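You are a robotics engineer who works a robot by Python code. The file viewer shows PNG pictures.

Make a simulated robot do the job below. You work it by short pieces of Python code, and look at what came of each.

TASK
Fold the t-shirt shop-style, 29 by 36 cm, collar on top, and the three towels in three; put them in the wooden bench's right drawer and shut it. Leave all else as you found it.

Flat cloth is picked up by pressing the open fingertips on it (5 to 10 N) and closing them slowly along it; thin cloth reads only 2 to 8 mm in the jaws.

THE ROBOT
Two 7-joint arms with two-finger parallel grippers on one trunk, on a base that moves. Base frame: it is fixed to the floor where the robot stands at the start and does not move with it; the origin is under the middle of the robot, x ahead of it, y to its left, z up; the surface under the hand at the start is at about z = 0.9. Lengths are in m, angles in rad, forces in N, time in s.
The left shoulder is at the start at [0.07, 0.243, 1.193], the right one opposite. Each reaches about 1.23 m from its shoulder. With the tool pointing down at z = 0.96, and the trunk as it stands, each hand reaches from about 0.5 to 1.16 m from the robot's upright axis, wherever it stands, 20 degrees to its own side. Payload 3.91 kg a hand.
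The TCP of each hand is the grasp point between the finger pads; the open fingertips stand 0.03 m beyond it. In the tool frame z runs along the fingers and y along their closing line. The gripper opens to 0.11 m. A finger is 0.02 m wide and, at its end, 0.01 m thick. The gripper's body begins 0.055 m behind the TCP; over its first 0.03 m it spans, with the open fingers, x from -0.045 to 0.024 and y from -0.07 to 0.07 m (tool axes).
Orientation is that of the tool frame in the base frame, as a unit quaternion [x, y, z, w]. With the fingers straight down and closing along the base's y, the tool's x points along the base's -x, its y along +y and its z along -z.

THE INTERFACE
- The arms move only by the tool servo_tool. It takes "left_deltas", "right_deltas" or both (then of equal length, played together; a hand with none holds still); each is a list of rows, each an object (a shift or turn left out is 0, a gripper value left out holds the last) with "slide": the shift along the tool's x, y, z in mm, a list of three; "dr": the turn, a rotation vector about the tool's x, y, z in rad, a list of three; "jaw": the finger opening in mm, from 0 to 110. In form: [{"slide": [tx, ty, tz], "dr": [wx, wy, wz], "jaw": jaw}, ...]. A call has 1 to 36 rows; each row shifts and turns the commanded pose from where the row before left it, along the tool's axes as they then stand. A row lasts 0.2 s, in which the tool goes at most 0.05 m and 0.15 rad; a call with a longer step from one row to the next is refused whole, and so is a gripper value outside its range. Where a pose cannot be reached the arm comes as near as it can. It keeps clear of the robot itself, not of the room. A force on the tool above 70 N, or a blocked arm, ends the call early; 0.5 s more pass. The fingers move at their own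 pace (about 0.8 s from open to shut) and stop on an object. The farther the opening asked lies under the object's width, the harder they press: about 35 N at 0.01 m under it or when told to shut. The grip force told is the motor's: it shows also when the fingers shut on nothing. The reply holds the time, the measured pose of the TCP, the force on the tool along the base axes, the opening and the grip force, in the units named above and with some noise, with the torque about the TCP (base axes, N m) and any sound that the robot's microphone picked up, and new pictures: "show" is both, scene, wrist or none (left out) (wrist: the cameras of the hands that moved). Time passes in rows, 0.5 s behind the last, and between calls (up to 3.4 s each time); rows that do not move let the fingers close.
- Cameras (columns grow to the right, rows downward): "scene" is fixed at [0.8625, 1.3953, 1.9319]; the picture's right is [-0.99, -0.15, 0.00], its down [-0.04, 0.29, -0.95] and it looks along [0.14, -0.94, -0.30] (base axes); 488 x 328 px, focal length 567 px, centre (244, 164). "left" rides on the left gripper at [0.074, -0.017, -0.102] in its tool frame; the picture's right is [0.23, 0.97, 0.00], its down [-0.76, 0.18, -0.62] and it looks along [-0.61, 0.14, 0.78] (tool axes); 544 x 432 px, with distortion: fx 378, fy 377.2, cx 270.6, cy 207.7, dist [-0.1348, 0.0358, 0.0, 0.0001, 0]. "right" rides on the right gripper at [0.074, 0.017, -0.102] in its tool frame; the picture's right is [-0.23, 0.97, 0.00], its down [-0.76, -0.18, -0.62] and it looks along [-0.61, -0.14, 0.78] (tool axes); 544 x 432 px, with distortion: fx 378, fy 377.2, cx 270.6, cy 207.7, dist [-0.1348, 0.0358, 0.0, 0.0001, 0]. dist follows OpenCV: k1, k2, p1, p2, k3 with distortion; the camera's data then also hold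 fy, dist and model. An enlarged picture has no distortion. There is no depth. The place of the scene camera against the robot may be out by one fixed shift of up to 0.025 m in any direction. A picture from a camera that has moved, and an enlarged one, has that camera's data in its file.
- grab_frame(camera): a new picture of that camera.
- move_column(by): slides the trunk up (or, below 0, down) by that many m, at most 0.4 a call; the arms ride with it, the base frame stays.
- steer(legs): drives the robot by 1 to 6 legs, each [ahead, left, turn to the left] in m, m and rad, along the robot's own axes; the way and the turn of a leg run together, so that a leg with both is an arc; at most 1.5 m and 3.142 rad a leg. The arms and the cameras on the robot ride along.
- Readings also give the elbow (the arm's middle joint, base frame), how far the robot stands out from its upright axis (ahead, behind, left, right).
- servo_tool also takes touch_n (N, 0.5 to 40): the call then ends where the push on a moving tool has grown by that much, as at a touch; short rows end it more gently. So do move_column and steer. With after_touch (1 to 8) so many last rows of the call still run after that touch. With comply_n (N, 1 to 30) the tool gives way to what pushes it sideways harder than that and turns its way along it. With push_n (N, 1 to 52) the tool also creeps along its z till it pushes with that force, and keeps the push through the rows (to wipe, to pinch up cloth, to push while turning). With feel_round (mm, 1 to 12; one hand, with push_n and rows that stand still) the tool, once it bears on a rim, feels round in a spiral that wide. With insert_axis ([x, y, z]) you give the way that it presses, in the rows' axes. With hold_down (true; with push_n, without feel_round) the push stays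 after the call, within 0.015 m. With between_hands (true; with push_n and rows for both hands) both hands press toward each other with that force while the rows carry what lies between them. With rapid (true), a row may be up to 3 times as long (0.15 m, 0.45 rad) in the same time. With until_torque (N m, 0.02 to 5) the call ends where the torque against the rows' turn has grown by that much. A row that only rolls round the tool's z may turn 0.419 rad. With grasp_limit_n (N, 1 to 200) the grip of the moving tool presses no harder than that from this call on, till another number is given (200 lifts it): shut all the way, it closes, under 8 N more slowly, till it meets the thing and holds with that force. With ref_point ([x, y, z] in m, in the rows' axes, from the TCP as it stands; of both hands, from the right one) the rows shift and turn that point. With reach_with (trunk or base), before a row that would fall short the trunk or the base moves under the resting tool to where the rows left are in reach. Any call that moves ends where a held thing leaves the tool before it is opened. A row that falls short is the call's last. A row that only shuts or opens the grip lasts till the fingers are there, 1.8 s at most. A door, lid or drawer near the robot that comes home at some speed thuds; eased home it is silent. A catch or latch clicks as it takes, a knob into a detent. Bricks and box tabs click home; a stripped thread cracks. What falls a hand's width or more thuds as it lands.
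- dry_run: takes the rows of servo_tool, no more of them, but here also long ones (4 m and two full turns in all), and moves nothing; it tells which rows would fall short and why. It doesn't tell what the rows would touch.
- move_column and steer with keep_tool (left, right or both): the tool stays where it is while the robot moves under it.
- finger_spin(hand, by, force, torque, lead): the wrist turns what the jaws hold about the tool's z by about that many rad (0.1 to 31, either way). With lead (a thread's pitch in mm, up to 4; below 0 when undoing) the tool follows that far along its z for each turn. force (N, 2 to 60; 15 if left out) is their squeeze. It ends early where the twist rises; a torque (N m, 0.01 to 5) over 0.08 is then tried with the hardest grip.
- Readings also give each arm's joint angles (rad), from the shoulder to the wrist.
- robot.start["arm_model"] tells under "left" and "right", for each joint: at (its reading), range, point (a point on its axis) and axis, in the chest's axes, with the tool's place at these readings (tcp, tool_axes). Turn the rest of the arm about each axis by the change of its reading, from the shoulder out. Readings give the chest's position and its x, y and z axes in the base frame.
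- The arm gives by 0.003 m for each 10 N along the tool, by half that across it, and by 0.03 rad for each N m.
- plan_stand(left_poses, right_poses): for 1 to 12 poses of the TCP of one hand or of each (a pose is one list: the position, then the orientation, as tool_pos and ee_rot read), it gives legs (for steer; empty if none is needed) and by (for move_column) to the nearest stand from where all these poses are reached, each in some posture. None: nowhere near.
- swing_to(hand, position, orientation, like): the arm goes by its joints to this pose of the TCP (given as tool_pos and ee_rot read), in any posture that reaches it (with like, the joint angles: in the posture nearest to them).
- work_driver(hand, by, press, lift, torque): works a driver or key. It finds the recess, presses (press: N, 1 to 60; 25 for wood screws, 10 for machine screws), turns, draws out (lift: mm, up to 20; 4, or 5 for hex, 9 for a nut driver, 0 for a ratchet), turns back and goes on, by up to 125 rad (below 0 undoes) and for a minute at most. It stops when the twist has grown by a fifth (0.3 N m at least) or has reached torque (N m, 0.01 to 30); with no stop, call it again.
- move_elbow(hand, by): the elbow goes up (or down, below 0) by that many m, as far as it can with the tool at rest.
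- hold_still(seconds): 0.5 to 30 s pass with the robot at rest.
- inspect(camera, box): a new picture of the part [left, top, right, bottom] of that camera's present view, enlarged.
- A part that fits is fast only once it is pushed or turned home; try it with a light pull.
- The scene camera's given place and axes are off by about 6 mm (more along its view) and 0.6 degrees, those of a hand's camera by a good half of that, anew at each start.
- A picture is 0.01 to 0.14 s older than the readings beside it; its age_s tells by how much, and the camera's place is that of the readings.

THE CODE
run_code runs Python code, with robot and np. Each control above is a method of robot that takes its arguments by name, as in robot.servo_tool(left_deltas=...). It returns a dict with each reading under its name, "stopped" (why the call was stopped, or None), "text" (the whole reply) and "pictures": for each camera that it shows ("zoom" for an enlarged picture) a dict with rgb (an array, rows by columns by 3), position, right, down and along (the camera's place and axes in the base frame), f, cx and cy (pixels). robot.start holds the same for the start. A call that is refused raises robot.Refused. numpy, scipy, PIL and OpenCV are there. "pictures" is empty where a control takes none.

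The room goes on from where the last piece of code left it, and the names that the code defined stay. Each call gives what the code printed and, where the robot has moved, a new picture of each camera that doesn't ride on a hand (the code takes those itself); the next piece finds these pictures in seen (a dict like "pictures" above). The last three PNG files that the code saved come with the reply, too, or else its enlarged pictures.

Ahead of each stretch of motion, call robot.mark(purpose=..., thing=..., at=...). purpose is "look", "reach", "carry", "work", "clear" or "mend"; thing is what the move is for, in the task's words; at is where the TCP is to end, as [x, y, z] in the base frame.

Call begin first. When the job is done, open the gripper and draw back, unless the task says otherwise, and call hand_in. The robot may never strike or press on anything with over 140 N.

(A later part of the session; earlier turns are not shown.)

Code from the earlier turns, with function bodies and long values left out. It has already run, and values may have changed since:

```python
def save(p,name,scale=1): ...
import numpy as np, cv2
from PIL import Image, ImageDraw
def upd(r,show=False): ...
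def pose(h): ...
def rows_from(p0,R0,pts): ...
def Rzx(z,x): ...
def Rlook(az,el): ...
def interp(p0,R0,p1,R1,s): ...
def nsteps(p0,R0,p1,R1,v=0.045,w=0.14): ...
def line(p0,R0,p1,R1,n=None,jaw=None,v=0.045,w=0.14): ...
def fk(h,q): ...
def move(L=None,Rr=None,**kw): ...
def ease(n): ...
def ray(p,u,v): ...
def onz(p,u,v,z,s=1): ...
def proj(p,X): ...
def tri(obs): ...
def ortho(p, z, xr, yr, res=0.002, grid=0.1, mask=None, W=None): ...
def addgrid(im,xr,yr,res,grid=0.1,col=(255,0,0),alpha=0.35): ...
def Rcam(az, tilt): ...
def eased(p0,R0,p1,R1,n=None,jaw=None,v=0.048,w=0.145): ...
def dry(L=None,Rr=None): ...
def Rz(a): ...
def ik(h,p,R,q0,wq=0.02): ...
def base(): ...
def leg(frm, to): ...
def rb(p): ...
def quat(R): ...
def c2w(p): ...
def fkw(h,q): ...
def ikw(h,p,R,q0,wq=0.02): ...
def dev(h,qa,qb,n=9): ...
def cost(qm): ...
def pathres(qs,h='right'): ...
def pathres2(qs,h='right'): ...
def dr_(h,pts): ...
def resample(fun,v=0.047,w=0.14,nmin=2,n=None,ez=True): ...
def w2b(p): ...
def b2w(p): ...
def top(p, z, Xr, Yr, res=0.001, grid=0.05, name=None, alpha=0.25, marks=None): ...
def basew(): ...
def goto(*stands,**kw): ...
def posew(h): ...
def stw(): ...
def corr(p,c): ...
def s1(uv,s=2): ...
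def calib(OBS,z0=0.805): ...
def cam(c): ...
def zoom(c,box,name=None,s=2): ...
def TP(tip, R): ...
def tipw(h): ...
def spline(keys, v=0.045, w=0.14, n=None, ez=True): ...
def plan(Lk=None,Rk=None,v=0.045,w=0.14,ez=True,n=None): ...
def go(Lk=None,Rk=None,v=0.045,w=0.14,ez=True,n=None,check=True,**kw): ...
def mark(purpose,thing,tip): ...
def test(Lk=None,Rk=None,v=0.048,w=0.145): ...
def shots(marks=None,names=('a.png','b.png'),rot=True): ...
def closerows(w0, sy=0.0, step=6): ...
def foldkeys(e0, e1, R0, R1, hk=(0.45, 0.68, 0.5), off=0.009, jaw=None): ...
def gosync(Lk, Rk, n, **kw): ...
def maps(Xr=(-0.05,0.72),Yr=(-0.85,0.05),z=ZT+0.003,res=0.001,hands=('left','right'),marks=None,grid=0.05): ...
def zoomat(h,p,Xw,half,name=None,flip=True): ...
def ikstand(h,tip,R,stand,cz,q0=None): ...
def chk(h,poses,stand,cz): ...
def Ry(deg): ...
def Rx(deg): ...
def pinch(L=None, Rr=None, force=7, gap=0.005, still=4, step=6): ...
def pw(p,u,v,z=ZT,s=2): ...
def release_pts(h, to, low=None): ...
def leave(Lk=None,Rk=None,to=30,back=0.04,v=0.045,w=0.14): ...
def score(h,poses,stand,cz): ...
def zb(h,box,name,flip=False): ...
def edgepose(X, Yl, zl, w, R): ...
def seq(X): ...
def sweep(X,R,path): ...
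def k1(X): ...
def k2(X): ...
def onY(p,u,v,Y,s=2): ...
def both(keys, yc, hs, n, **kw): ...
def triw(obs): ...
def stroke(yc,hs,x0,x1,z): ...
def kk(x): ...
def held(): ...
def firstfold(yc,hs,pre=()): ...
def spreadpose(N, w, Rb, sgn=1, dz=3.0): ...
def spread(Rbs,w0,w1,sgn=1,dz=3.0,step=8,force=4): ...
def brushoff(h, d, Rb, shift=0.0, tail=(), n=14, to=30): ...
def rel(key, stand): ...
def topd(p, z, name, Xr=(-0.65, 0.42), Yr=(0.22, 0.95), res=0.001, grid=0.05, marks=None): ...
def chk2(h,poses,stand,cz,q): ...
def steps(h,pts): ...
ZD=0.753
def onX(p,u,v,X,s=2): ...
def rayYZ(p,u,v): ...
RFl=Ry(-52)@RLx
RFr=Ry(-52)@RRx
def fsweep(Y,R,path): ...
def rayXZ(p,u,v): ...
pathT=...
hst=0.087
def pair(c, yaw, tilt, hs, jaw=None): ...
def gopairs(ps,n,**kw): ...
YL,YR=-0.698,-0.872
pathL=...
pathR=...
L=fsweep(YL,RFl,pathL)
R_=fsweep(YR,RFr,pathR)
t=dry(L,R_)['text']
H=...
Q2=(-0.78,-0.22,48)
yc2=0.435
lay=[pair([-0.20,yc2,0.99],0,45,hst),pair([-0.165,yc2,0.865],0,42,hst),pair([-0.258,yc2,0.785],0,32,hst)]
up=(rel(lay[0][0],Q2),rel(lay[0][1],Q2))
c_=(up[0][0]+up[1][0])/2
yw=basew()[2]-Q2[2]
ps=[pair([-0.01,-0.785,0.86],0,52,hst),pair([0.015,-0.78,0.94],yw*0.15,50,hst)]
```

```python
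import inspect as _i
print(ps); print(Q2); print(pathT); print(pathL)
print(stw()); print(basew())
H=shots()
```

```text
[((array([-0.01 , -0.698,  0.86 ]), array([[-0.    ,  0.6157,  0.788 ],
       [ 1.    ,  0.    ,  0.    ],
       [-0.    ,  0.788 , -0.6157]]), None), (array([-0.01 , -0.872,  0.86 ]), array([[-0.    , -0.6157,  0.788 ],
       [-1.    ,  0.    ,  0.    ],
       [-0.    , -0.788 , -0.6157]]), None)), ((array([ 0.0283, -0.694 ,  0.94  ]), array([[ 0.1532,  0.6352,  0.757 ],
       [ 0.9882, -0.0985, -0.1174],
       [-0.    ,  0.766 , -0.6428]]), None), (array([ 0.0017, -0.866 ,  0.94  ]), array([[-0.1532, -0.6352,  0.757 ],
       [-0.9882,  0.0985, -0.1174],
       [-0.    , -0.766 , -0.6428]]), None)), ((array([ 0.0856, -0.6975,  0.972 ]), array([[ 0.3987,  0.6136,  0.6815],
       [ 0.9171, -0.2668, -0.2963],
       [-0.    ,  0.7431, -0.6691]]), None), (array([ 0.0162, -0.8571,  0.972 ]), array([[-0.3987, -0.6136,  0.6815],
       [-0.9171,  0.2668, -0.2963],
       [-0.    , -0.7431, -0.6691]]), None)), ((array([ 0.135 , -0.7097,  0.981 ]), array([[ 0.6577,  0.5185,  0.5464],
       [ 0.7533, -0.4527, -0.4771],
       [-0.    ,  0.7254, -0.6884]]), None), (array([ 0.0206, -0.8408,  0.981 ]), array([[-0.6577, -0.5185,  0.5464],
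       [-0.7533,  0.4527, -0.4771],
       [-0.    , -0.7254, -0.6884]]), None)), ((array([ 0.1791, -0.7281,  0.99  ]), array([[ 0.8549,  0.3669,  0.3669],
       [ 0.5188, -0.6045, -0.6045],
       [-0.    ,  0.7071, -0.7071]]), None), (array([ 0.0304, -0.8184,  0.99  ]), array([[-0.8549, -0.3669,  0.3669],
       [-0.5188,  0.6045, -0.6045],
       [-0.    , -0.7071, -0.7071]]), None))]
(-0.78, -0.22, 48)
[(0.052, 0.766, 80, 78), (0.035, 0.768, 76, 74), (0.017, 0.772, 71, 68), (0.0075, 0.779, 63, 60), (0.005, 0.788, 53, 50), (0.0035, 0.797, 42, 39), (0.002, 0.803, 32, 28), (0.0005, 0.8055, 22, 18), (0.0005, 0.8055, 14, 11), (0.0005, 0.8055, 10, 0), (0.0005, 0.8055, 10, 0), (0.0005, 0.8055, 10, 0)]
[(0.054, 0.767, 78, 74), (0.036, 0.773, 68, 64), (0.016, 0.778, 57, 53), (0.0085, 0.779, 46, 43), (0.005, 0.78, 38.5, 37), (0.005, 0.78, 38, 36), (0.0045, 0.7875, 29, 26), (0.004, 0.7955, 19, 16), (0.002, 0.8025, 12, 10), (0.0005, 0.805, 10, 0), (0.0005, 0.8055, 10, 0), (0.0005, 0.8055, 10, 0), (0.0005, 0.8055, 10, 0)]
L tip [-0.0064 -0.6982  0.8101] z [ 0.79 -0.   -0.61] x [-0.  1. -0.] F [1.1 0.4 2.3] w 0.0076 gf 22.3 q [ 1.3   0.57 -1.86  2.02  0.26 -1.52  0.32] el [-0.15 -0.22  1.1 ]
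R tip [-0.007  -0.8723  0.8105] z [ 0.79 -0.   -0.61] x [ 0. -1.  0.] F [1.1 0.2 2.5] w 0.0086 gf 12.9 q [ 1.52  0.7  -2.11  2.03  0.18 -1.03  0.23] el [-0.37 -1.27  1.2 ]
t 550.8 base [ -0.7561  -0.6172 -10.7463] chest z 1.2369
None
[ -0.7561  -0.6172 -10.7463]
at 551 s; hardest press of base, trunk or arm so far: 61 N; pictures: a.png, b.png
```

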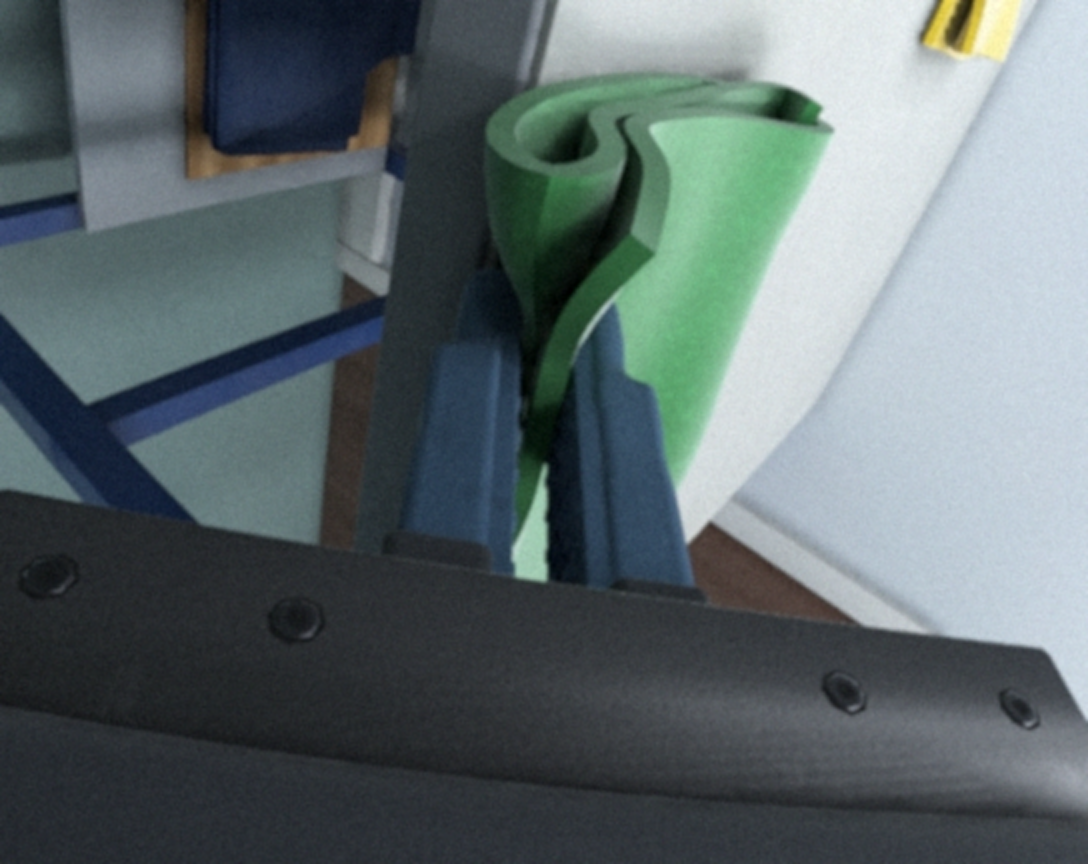

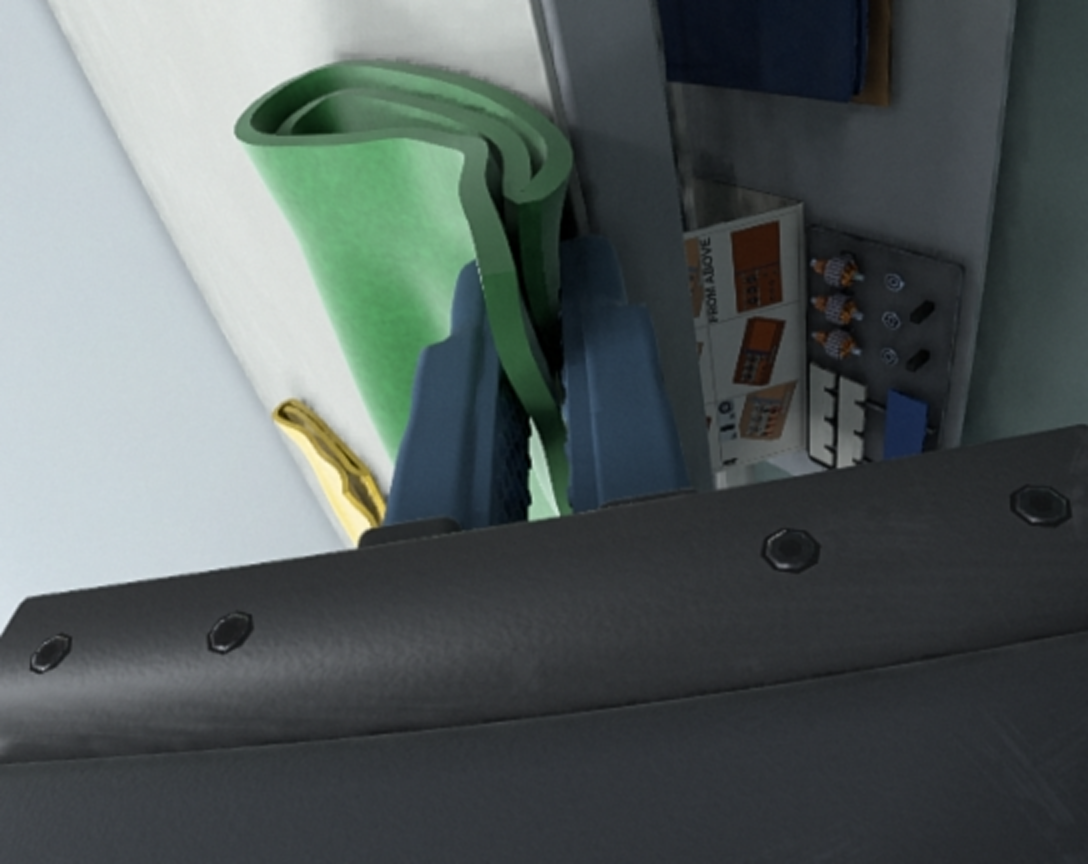

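```python
mark('carry','green towel',(-0.258,0.435,0.785))
r=gopairs(ps,16);stw()
H=shots()
```

```text
L tip [ 0.1791 -0.7285  0.9898] z [ 0.37 -0.61 -0.7 ] x [0.85 0.52 0.  ] F [-0.2 -0.7 -0.7] w 0.0076 gf 21.0 q [ 1.7   0.68 -1.9   1.66  1.46 -0.53 -1.33] el [-0.15 -0.17  1.28]
R tip [ 0.0308 -0.8199  0.9889] z [ 0.36 -0.6  -0.71] x [-0.85 -0.52  0.01] F [ 0.6  0.3 -0.2] w 0.0083 gf 11.6 q [ 1.68  0.38 -1.86  1.82  1.01 -1.82  0.69] el [-0.26 -1.13  1.28]
t 555.0 base [ -0.7561  -0.6172 -10.7463] chest z 1.2363
at 556 s; hardest press of base, trunk or arm so far: 61 N; pictures: scene, a.png, b.png
```

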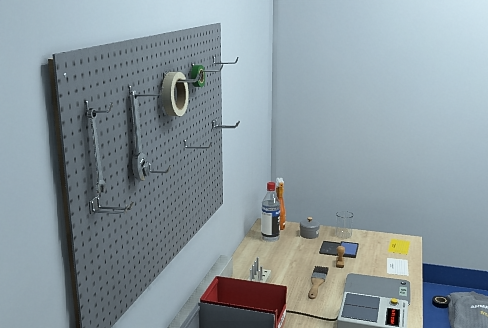

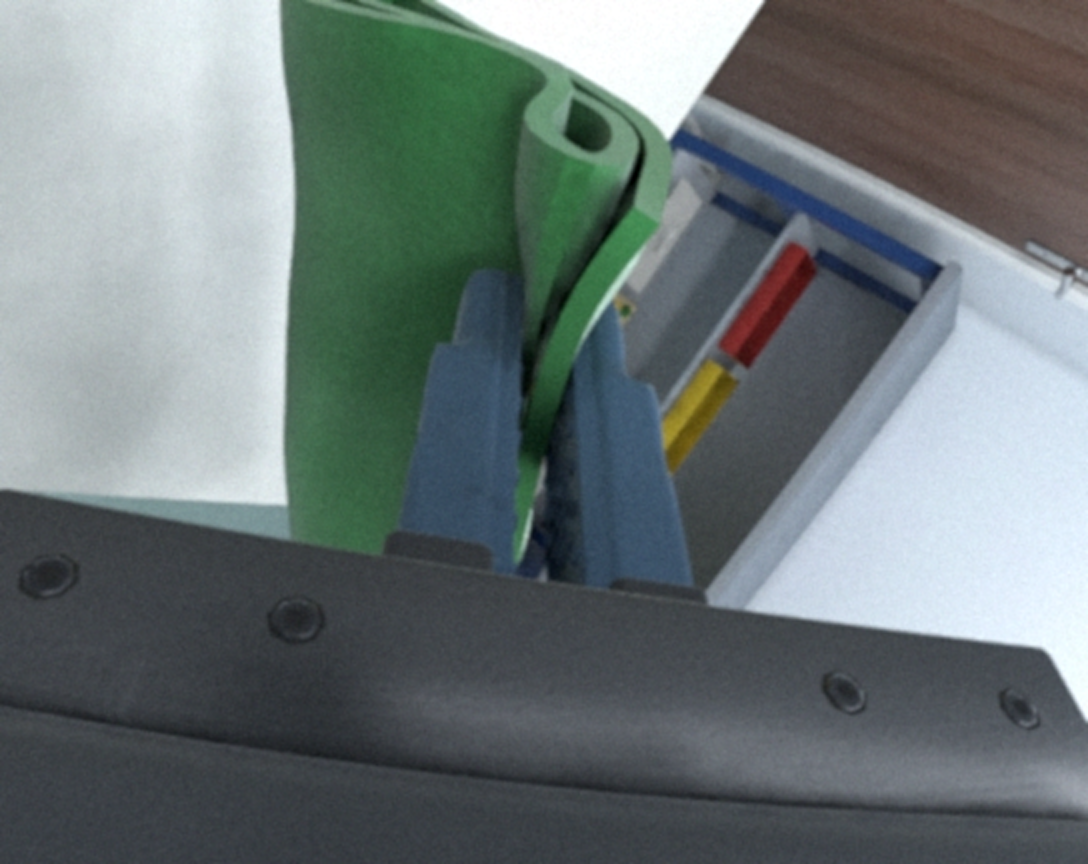

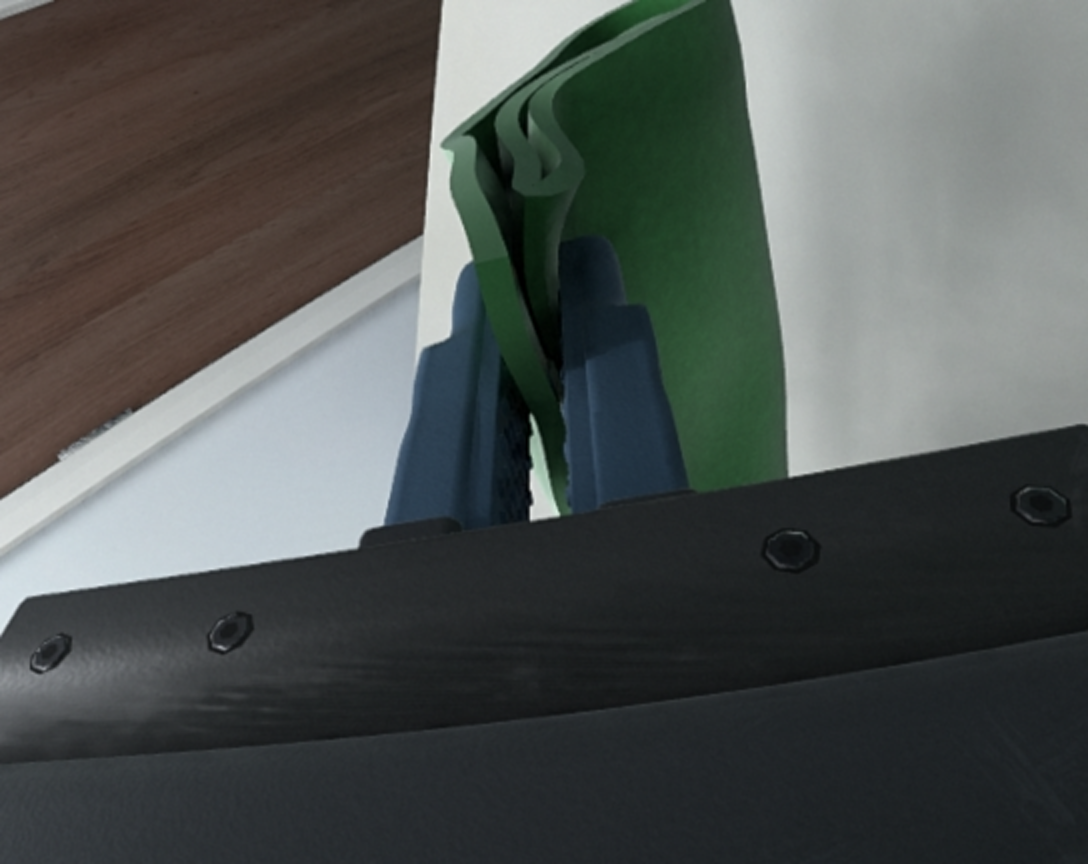

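```python
r=goto(Q2);print(r['stopped']);stw()
H=shots()
i1=topd(H['left'],ZD+0.005,None,(-0.65,0.1),(0.22,0.85));i2=topd(H['right'],ZD+0.005,None,(-0.65,0.1),(0.22,0.85))
Image.fromarray(np.hstack([i1,i2])).save('c.png')
```

```text
None
L tip [-0.2134  0.5237  0.989 ] z [ 0.7   0.01 -0.71] x [-0.02  1.   -0.  ] F [ 0.8 -0.1  0. ] w 0.0072 gf 20.9 q [ 1.7   0.67 -1.9   1.66  1.47 -0.53 -1.34] el [-0.86  0.52  1.28]
R tip [-0.2097  0.3501  0.9888] z [ 0.7   0.01 -0.71] x [ 0.02 -1.    0.  ] F [0.  0.6 0. ] w 0.0083 gf 11.5 q [ 1.68  0.38 -1.86  1.82  1.   -1.82  0.69] el [-0.09 -0.06  1.28]
t 560.3 base [-0.7828 -0.2258 48.9559] chest z 1.2362
at 561 s; hardest press of base, trunk or arm so far: 61 N; pictures: scene, a.png, b.png, c.png
```

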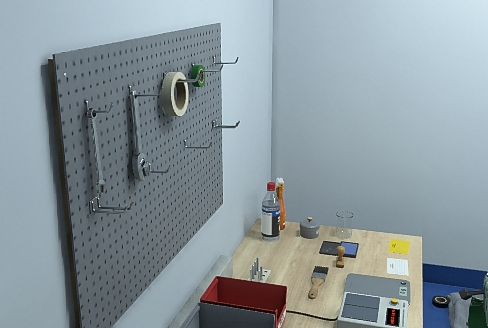

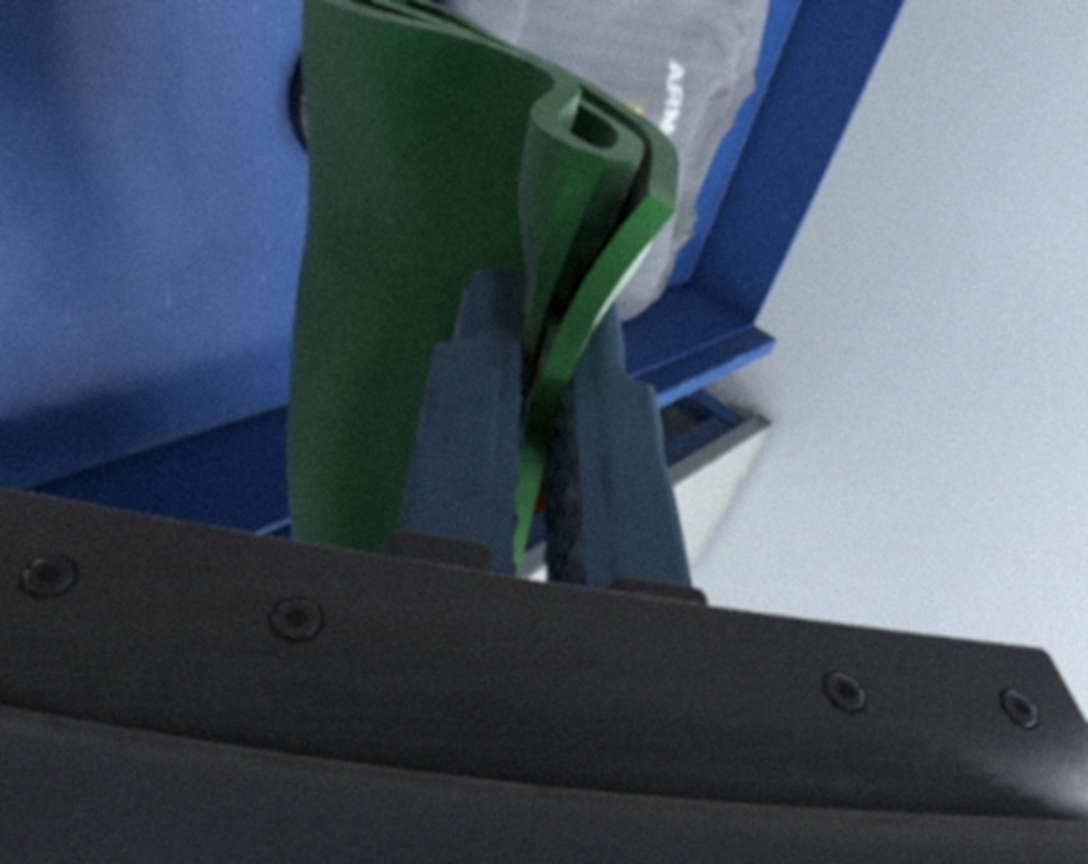

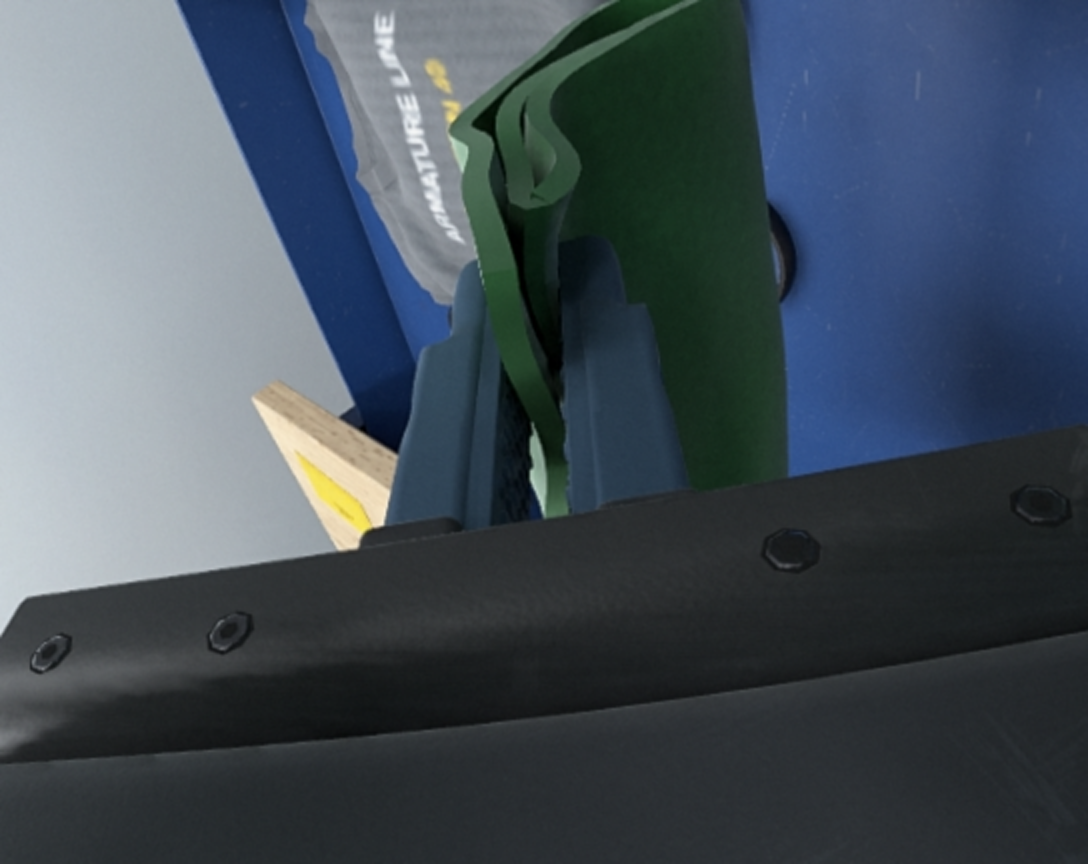

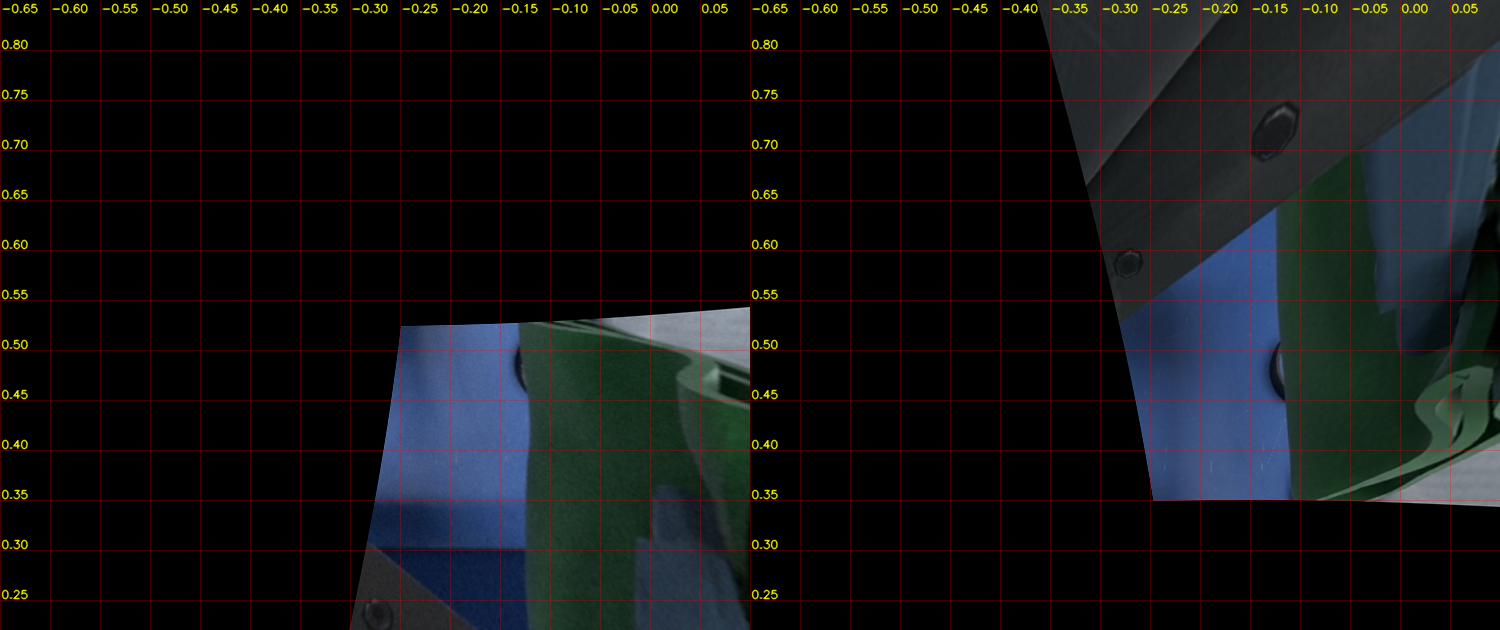

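```python
yc2=0.436;hst=0.087
ps=[pair((-0.180,yc2,0.93),0,44,hst),pair((-0.166,yc2,0.866),0,42,hst)]
r=gopairs(ps,8);stw()
H=shots()
i1=topd(H['left'],ZD+0.005,None,(-0.4,0.1),(0.22,0.75));i2=topd(H['right'],ZD+0.005,None,(-0.4,0.1),(0.22,0.75))
Image.fromarray(np.hstack([i1,i2])).save('c.png')
```

```text
L tip [-0.1663  0.5236  0.8661] z [ 0.67  0.   -0.74] x [0. 1. 0.] F [ 0.5 -0.2 -0.1] w 0.0072 gf 21.4 q [ 1.56  0.54 -1.93  1.47  1.47 -0.46 -1.41] el [-0.79  0.51  1.22]
R tip [-0.1661  0.3499  0.8663] z [ 0.67  0.   -0.74] x [-0. -1. -0.] F [0.1 0.9 0.1] w 0.0083 gf 11.7 q [ 1.55  0.39 -1.92  1.71  0.91 -1.67  0.7 ] el [-0.08 -0.06  1.21]
t 563.8 base [-0.7826 -0.226  48.9559] chest z 1.2362
at 564 s; hardest press of base, trunk or arm so far: 61 N; pictures: scene, a.png, b.png, c.png
```

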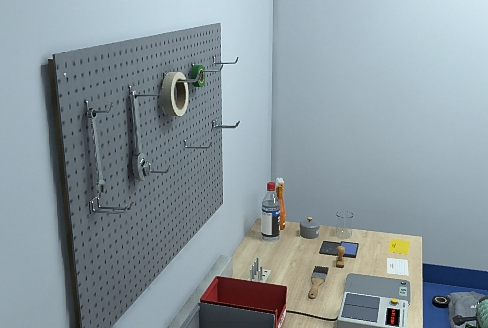

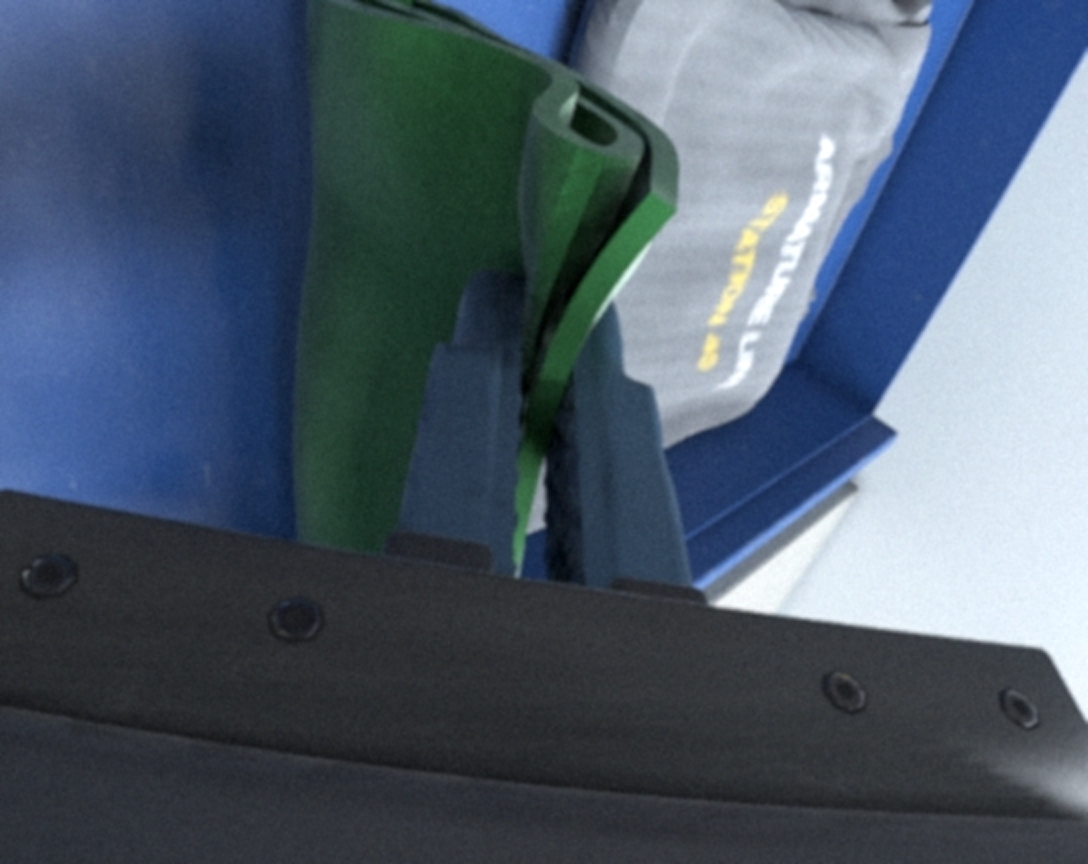

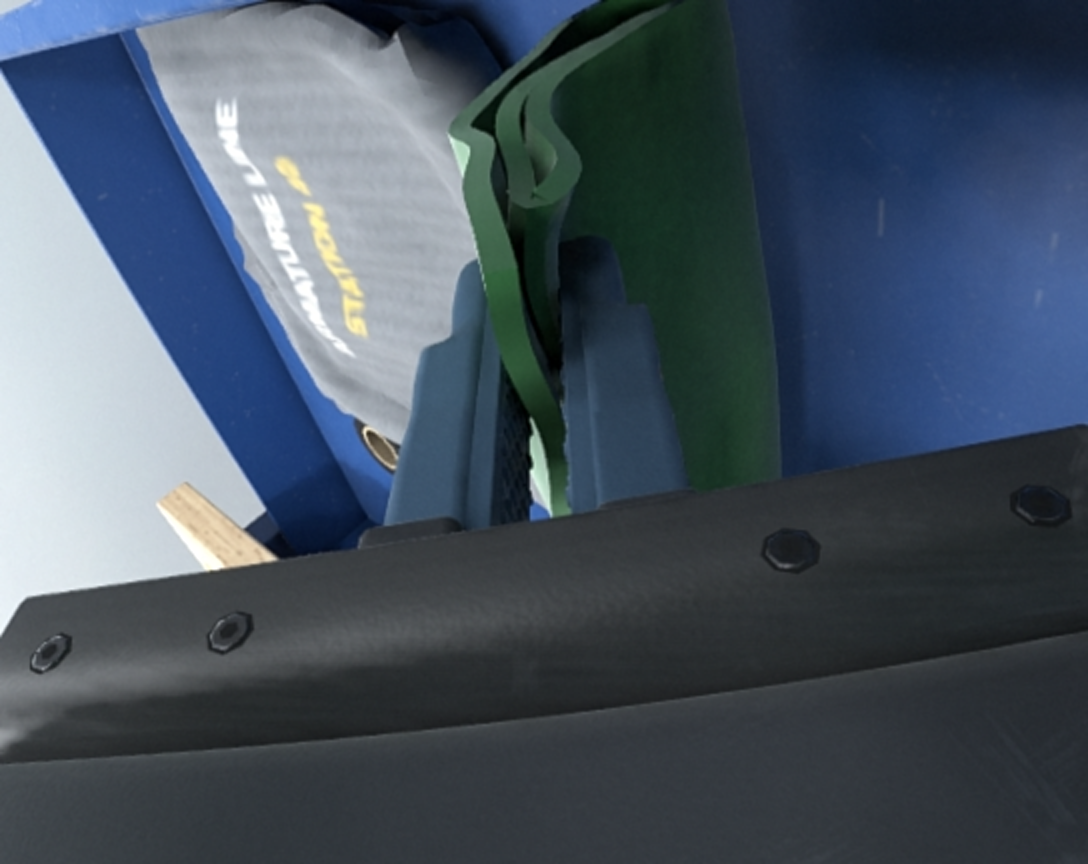

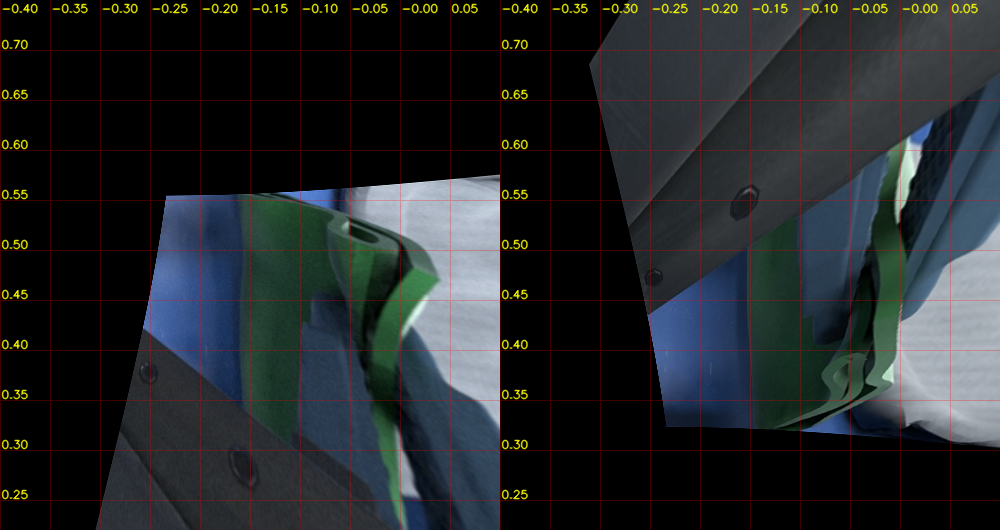

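```python
ps=[pair((-0.180,yc2,0.848),0,40,hst),pair((-0.215,yc2,0.817),0,35,hst),pair((-0.256,yc2,0.790),0,30,hst)]
r=gopairs(ps,12);print(r['stopped']);stw()
H=shots()
i1=topd(H['left'],ZD+0.012,None,(-0.4,0.1),(0.22,0.75));i2=topd(H['right'],ZD+0.012,None,(-0.4,0.1),(0.22,0.75))
Image.fromarray(np.hstack([i1,i2])).save('c.png')
```

```text
None
L tip [-0.2559  0.5232  0.79  ] z [ 0.5  -0.   -0.87] x [-0.01  1.   -0.  ] F [ 0.7 -0.4  0.1] w 0.0072 gf 21.1 q [ 1.55  0.6  -2.02  1.54  1.48 -0.58 -1.41] el [-0.82  0.52  1.21]
R tip [-0.2562  0.3486  0.7897] z [ 0.5  -0.01 -0.87] x [ 0.   -1.    0.01] F [0.2 0.7 0.2] w 0.0083 gf 10.6 q [ 1.43  0.35 -1.87  1.7   0.98 -1.6   0.75] el [-0.1  -0.05  1.15]
t 566.9 base [-0.7826 -0.226  48.9559] chest z 1.2372
at 567 s; hardest press of base, trunk or arm so far: 61 N; pictures: scene, a.png, b.png, c.png
```

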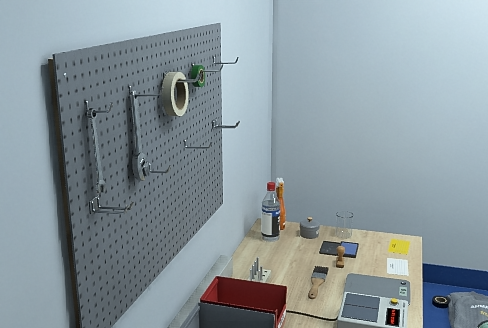

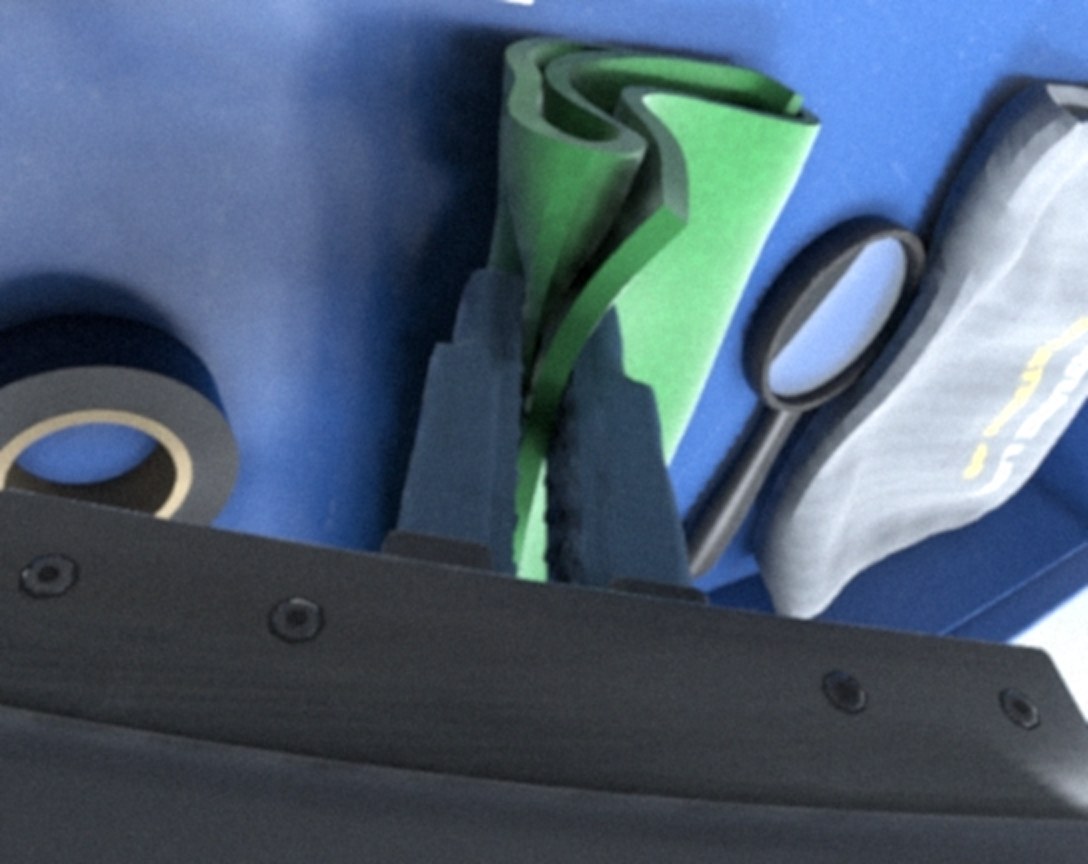

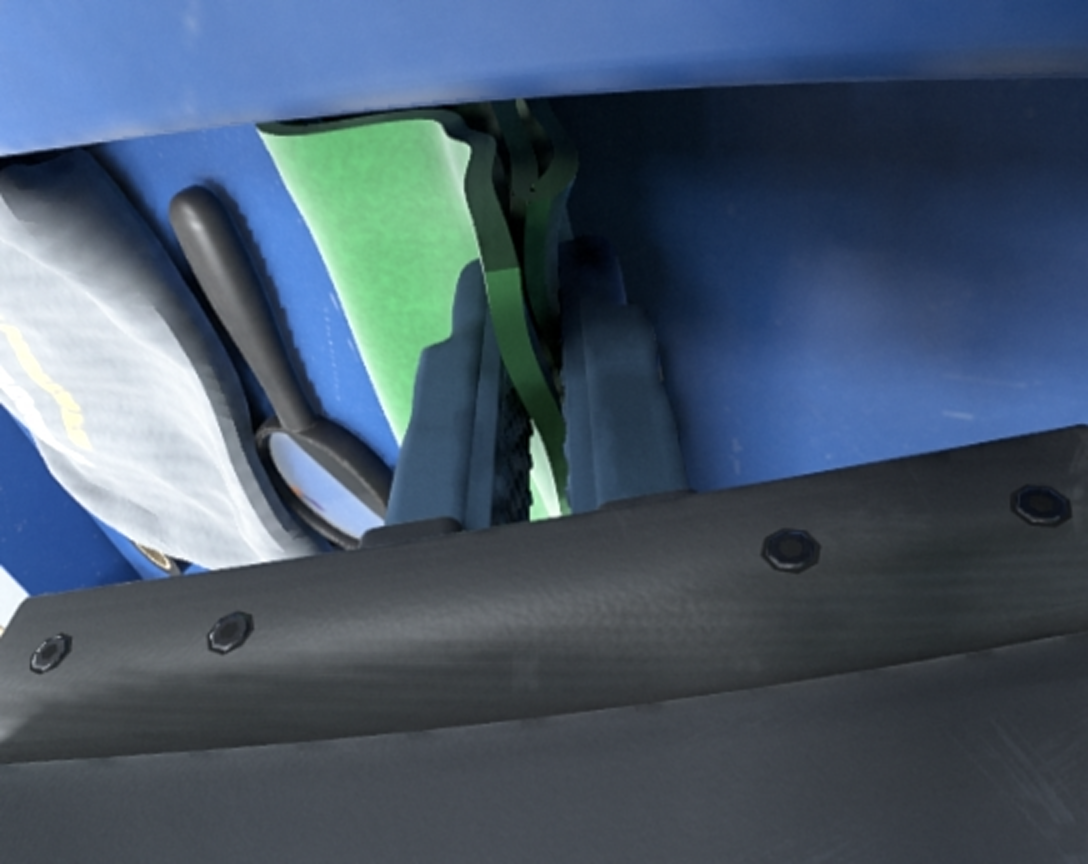

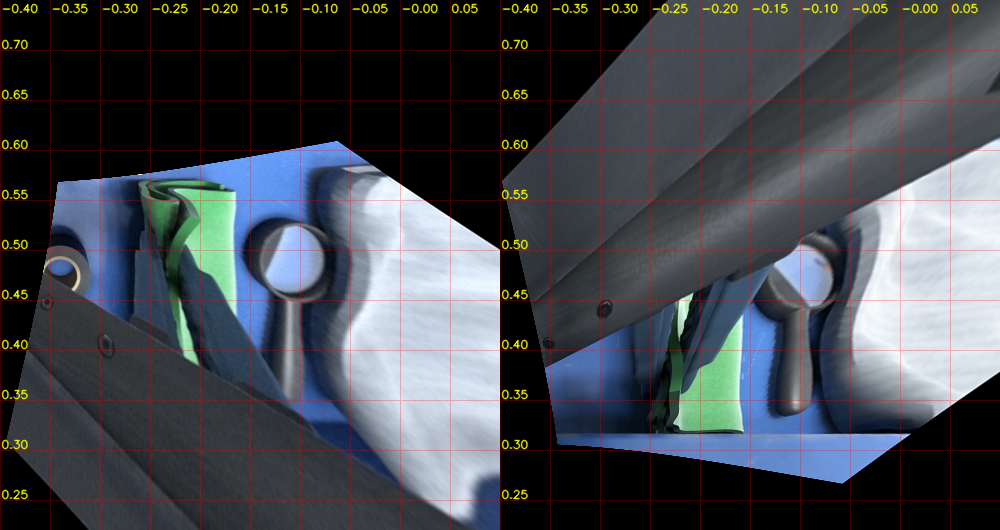

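```python
a,b=pair((-0.269,yc2,0.777),0,32,hst)
r=gosync([a],[b],4,touch_n=3);print(r['stopped']);stw()
H=shots()
i1=topd(H['left'],ZD+0.012,None,(-0.4,0.1),(0.22,0.75));i2=topd(H['right'],ZD+0.012,None,(-0.4,0.1),(0.22,0.75))
Image.fromarray(np.hstack([i1,i2])).save('c.png')
```

```text
None
L tip [-0.2694  0.5224  0.7768] z [ 0.53 -0.   -0.85] x [ 0.01  1.   -0.  ] F [ 0.9 -0.2  0. ] w 0.0072 gf 21.6 q [ 1.53  0.63 -2.02  1.56  1.43 -0.53 -1.41] el [-0.84  0.52  1.2 ]
R tip [-0.2689  0.349   0.7774] z [ 0.53  0.   -0.85] x [ 0. -1. -0.] F [0.2 0.9 0.2] w 0.0083 gf 11.6 q [ 1.41  0.32 -1.89  1.7   0.94 -1.62  0.79] el [-0.11 -0.04  1.14]
t 568.3 base [-0.7826 -0.226  48.9559] chest z 1.2372
at 568 s; hardest press of base, trunk or arm so far: 61 N; pictures: scene, a.png, b.png, c.png
```

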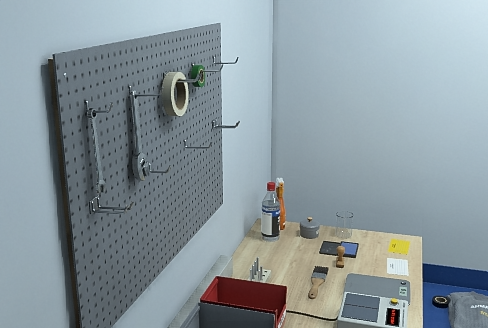

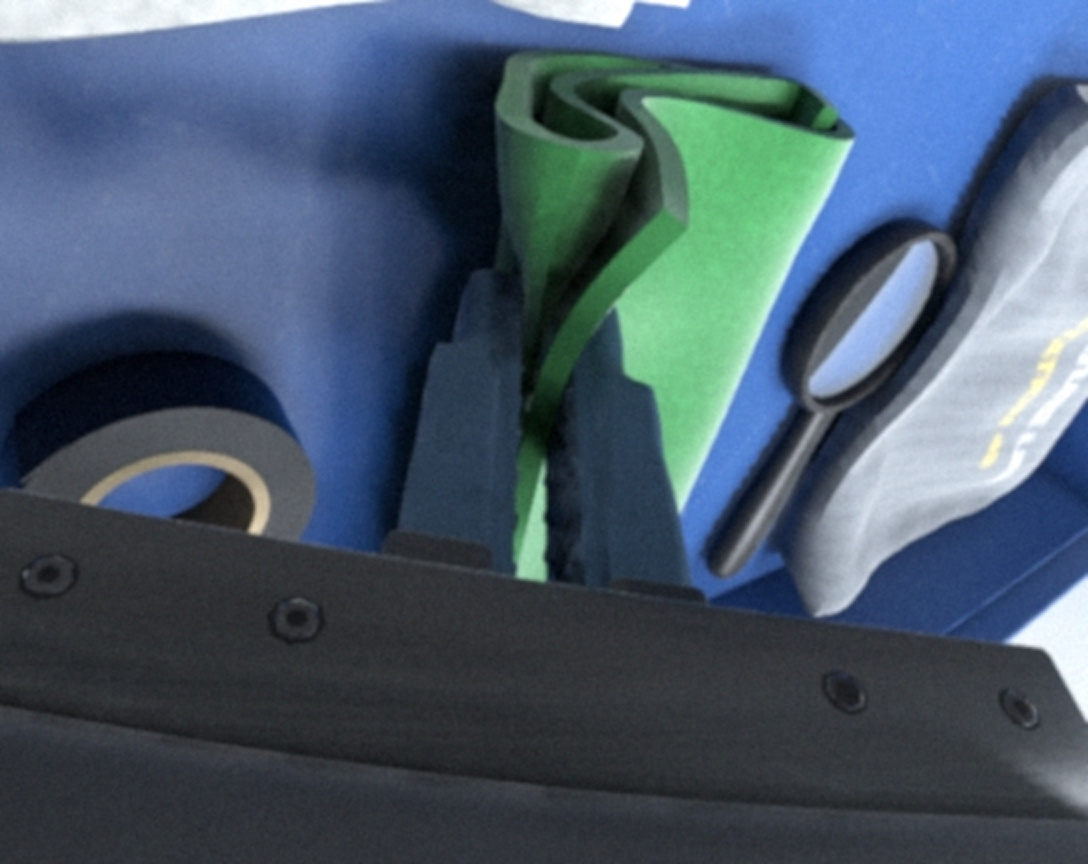

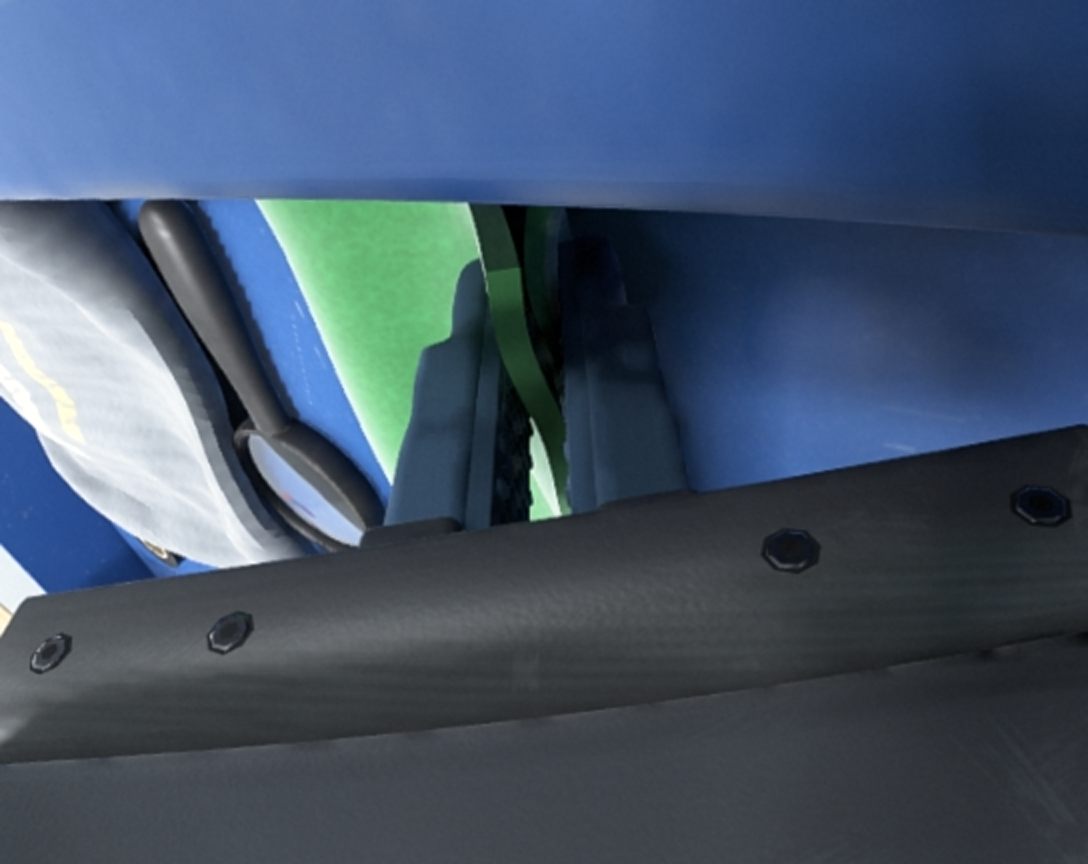

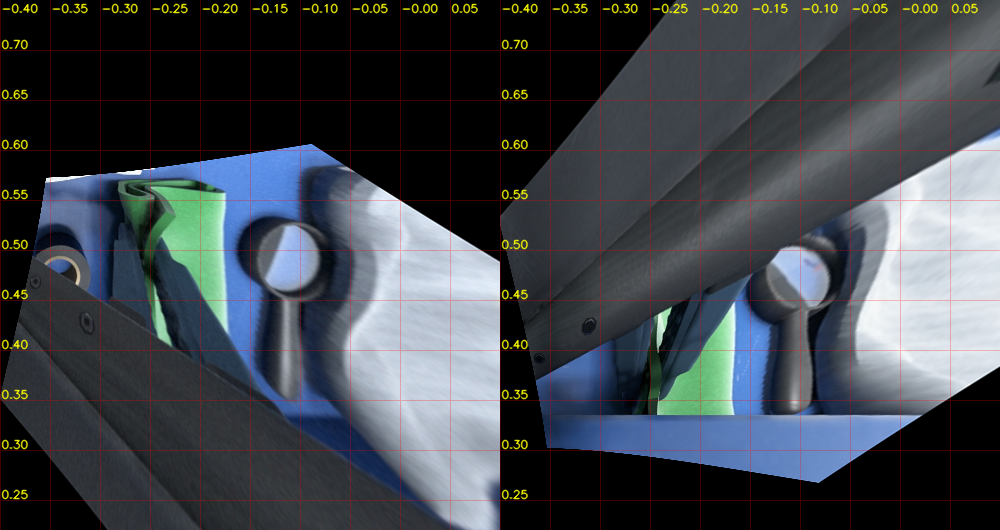

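```python
a,b=pair((-0.30,yc2,0.93),8,28,hst,30)
mark('clear','green towel',(-0.30,yc2,0.93))
r=leave([a],[b],to=30,back=0.05);print(r['stopped']);stw()
H=shots()
i1=topd(H['left'],ZD+0.015,None,(-0.5,0.1),(0.22,0.8));i2=topd(H['right'],ZD+0.015,None,(-0.5,0.1),(0.22,0.8))
Image.fromarray(np.hstack([i1,i2])).save('c.png')
```

```text
None
L tip [-0.3121  0.5216  0.9307] z [ 0.47  0.06 -0.88] x [-0.14  0.99 -0.  ] F [ 0.5 -0.1 -0.1] w 0.0302 gf 0.0 q [ 1.75  0.73 -2.02  1.76  1.45 -0.76 -1.19] el [-0.89  0.52  1.3 ]
R tip [-0.2888  0.3489  0.9306] z [ 0.47  0.06 -0.88] x [ 0.14 -0.99  0.  ] F [0.3 0.7 0.1] w 0.0302 gf 0.0 q [ 1.58  0.38 -1.78  1.85  1.12 -1.67  0.65] el [-0.09 -0.05  1.23]
t 570.9 base [-0.7827 -0.226  48.9559] chest z 1.2367
at 571 s; hardest press of base, trunk or arm so far: 61 N; pictures: scene, a.png, b.png, c.png
```

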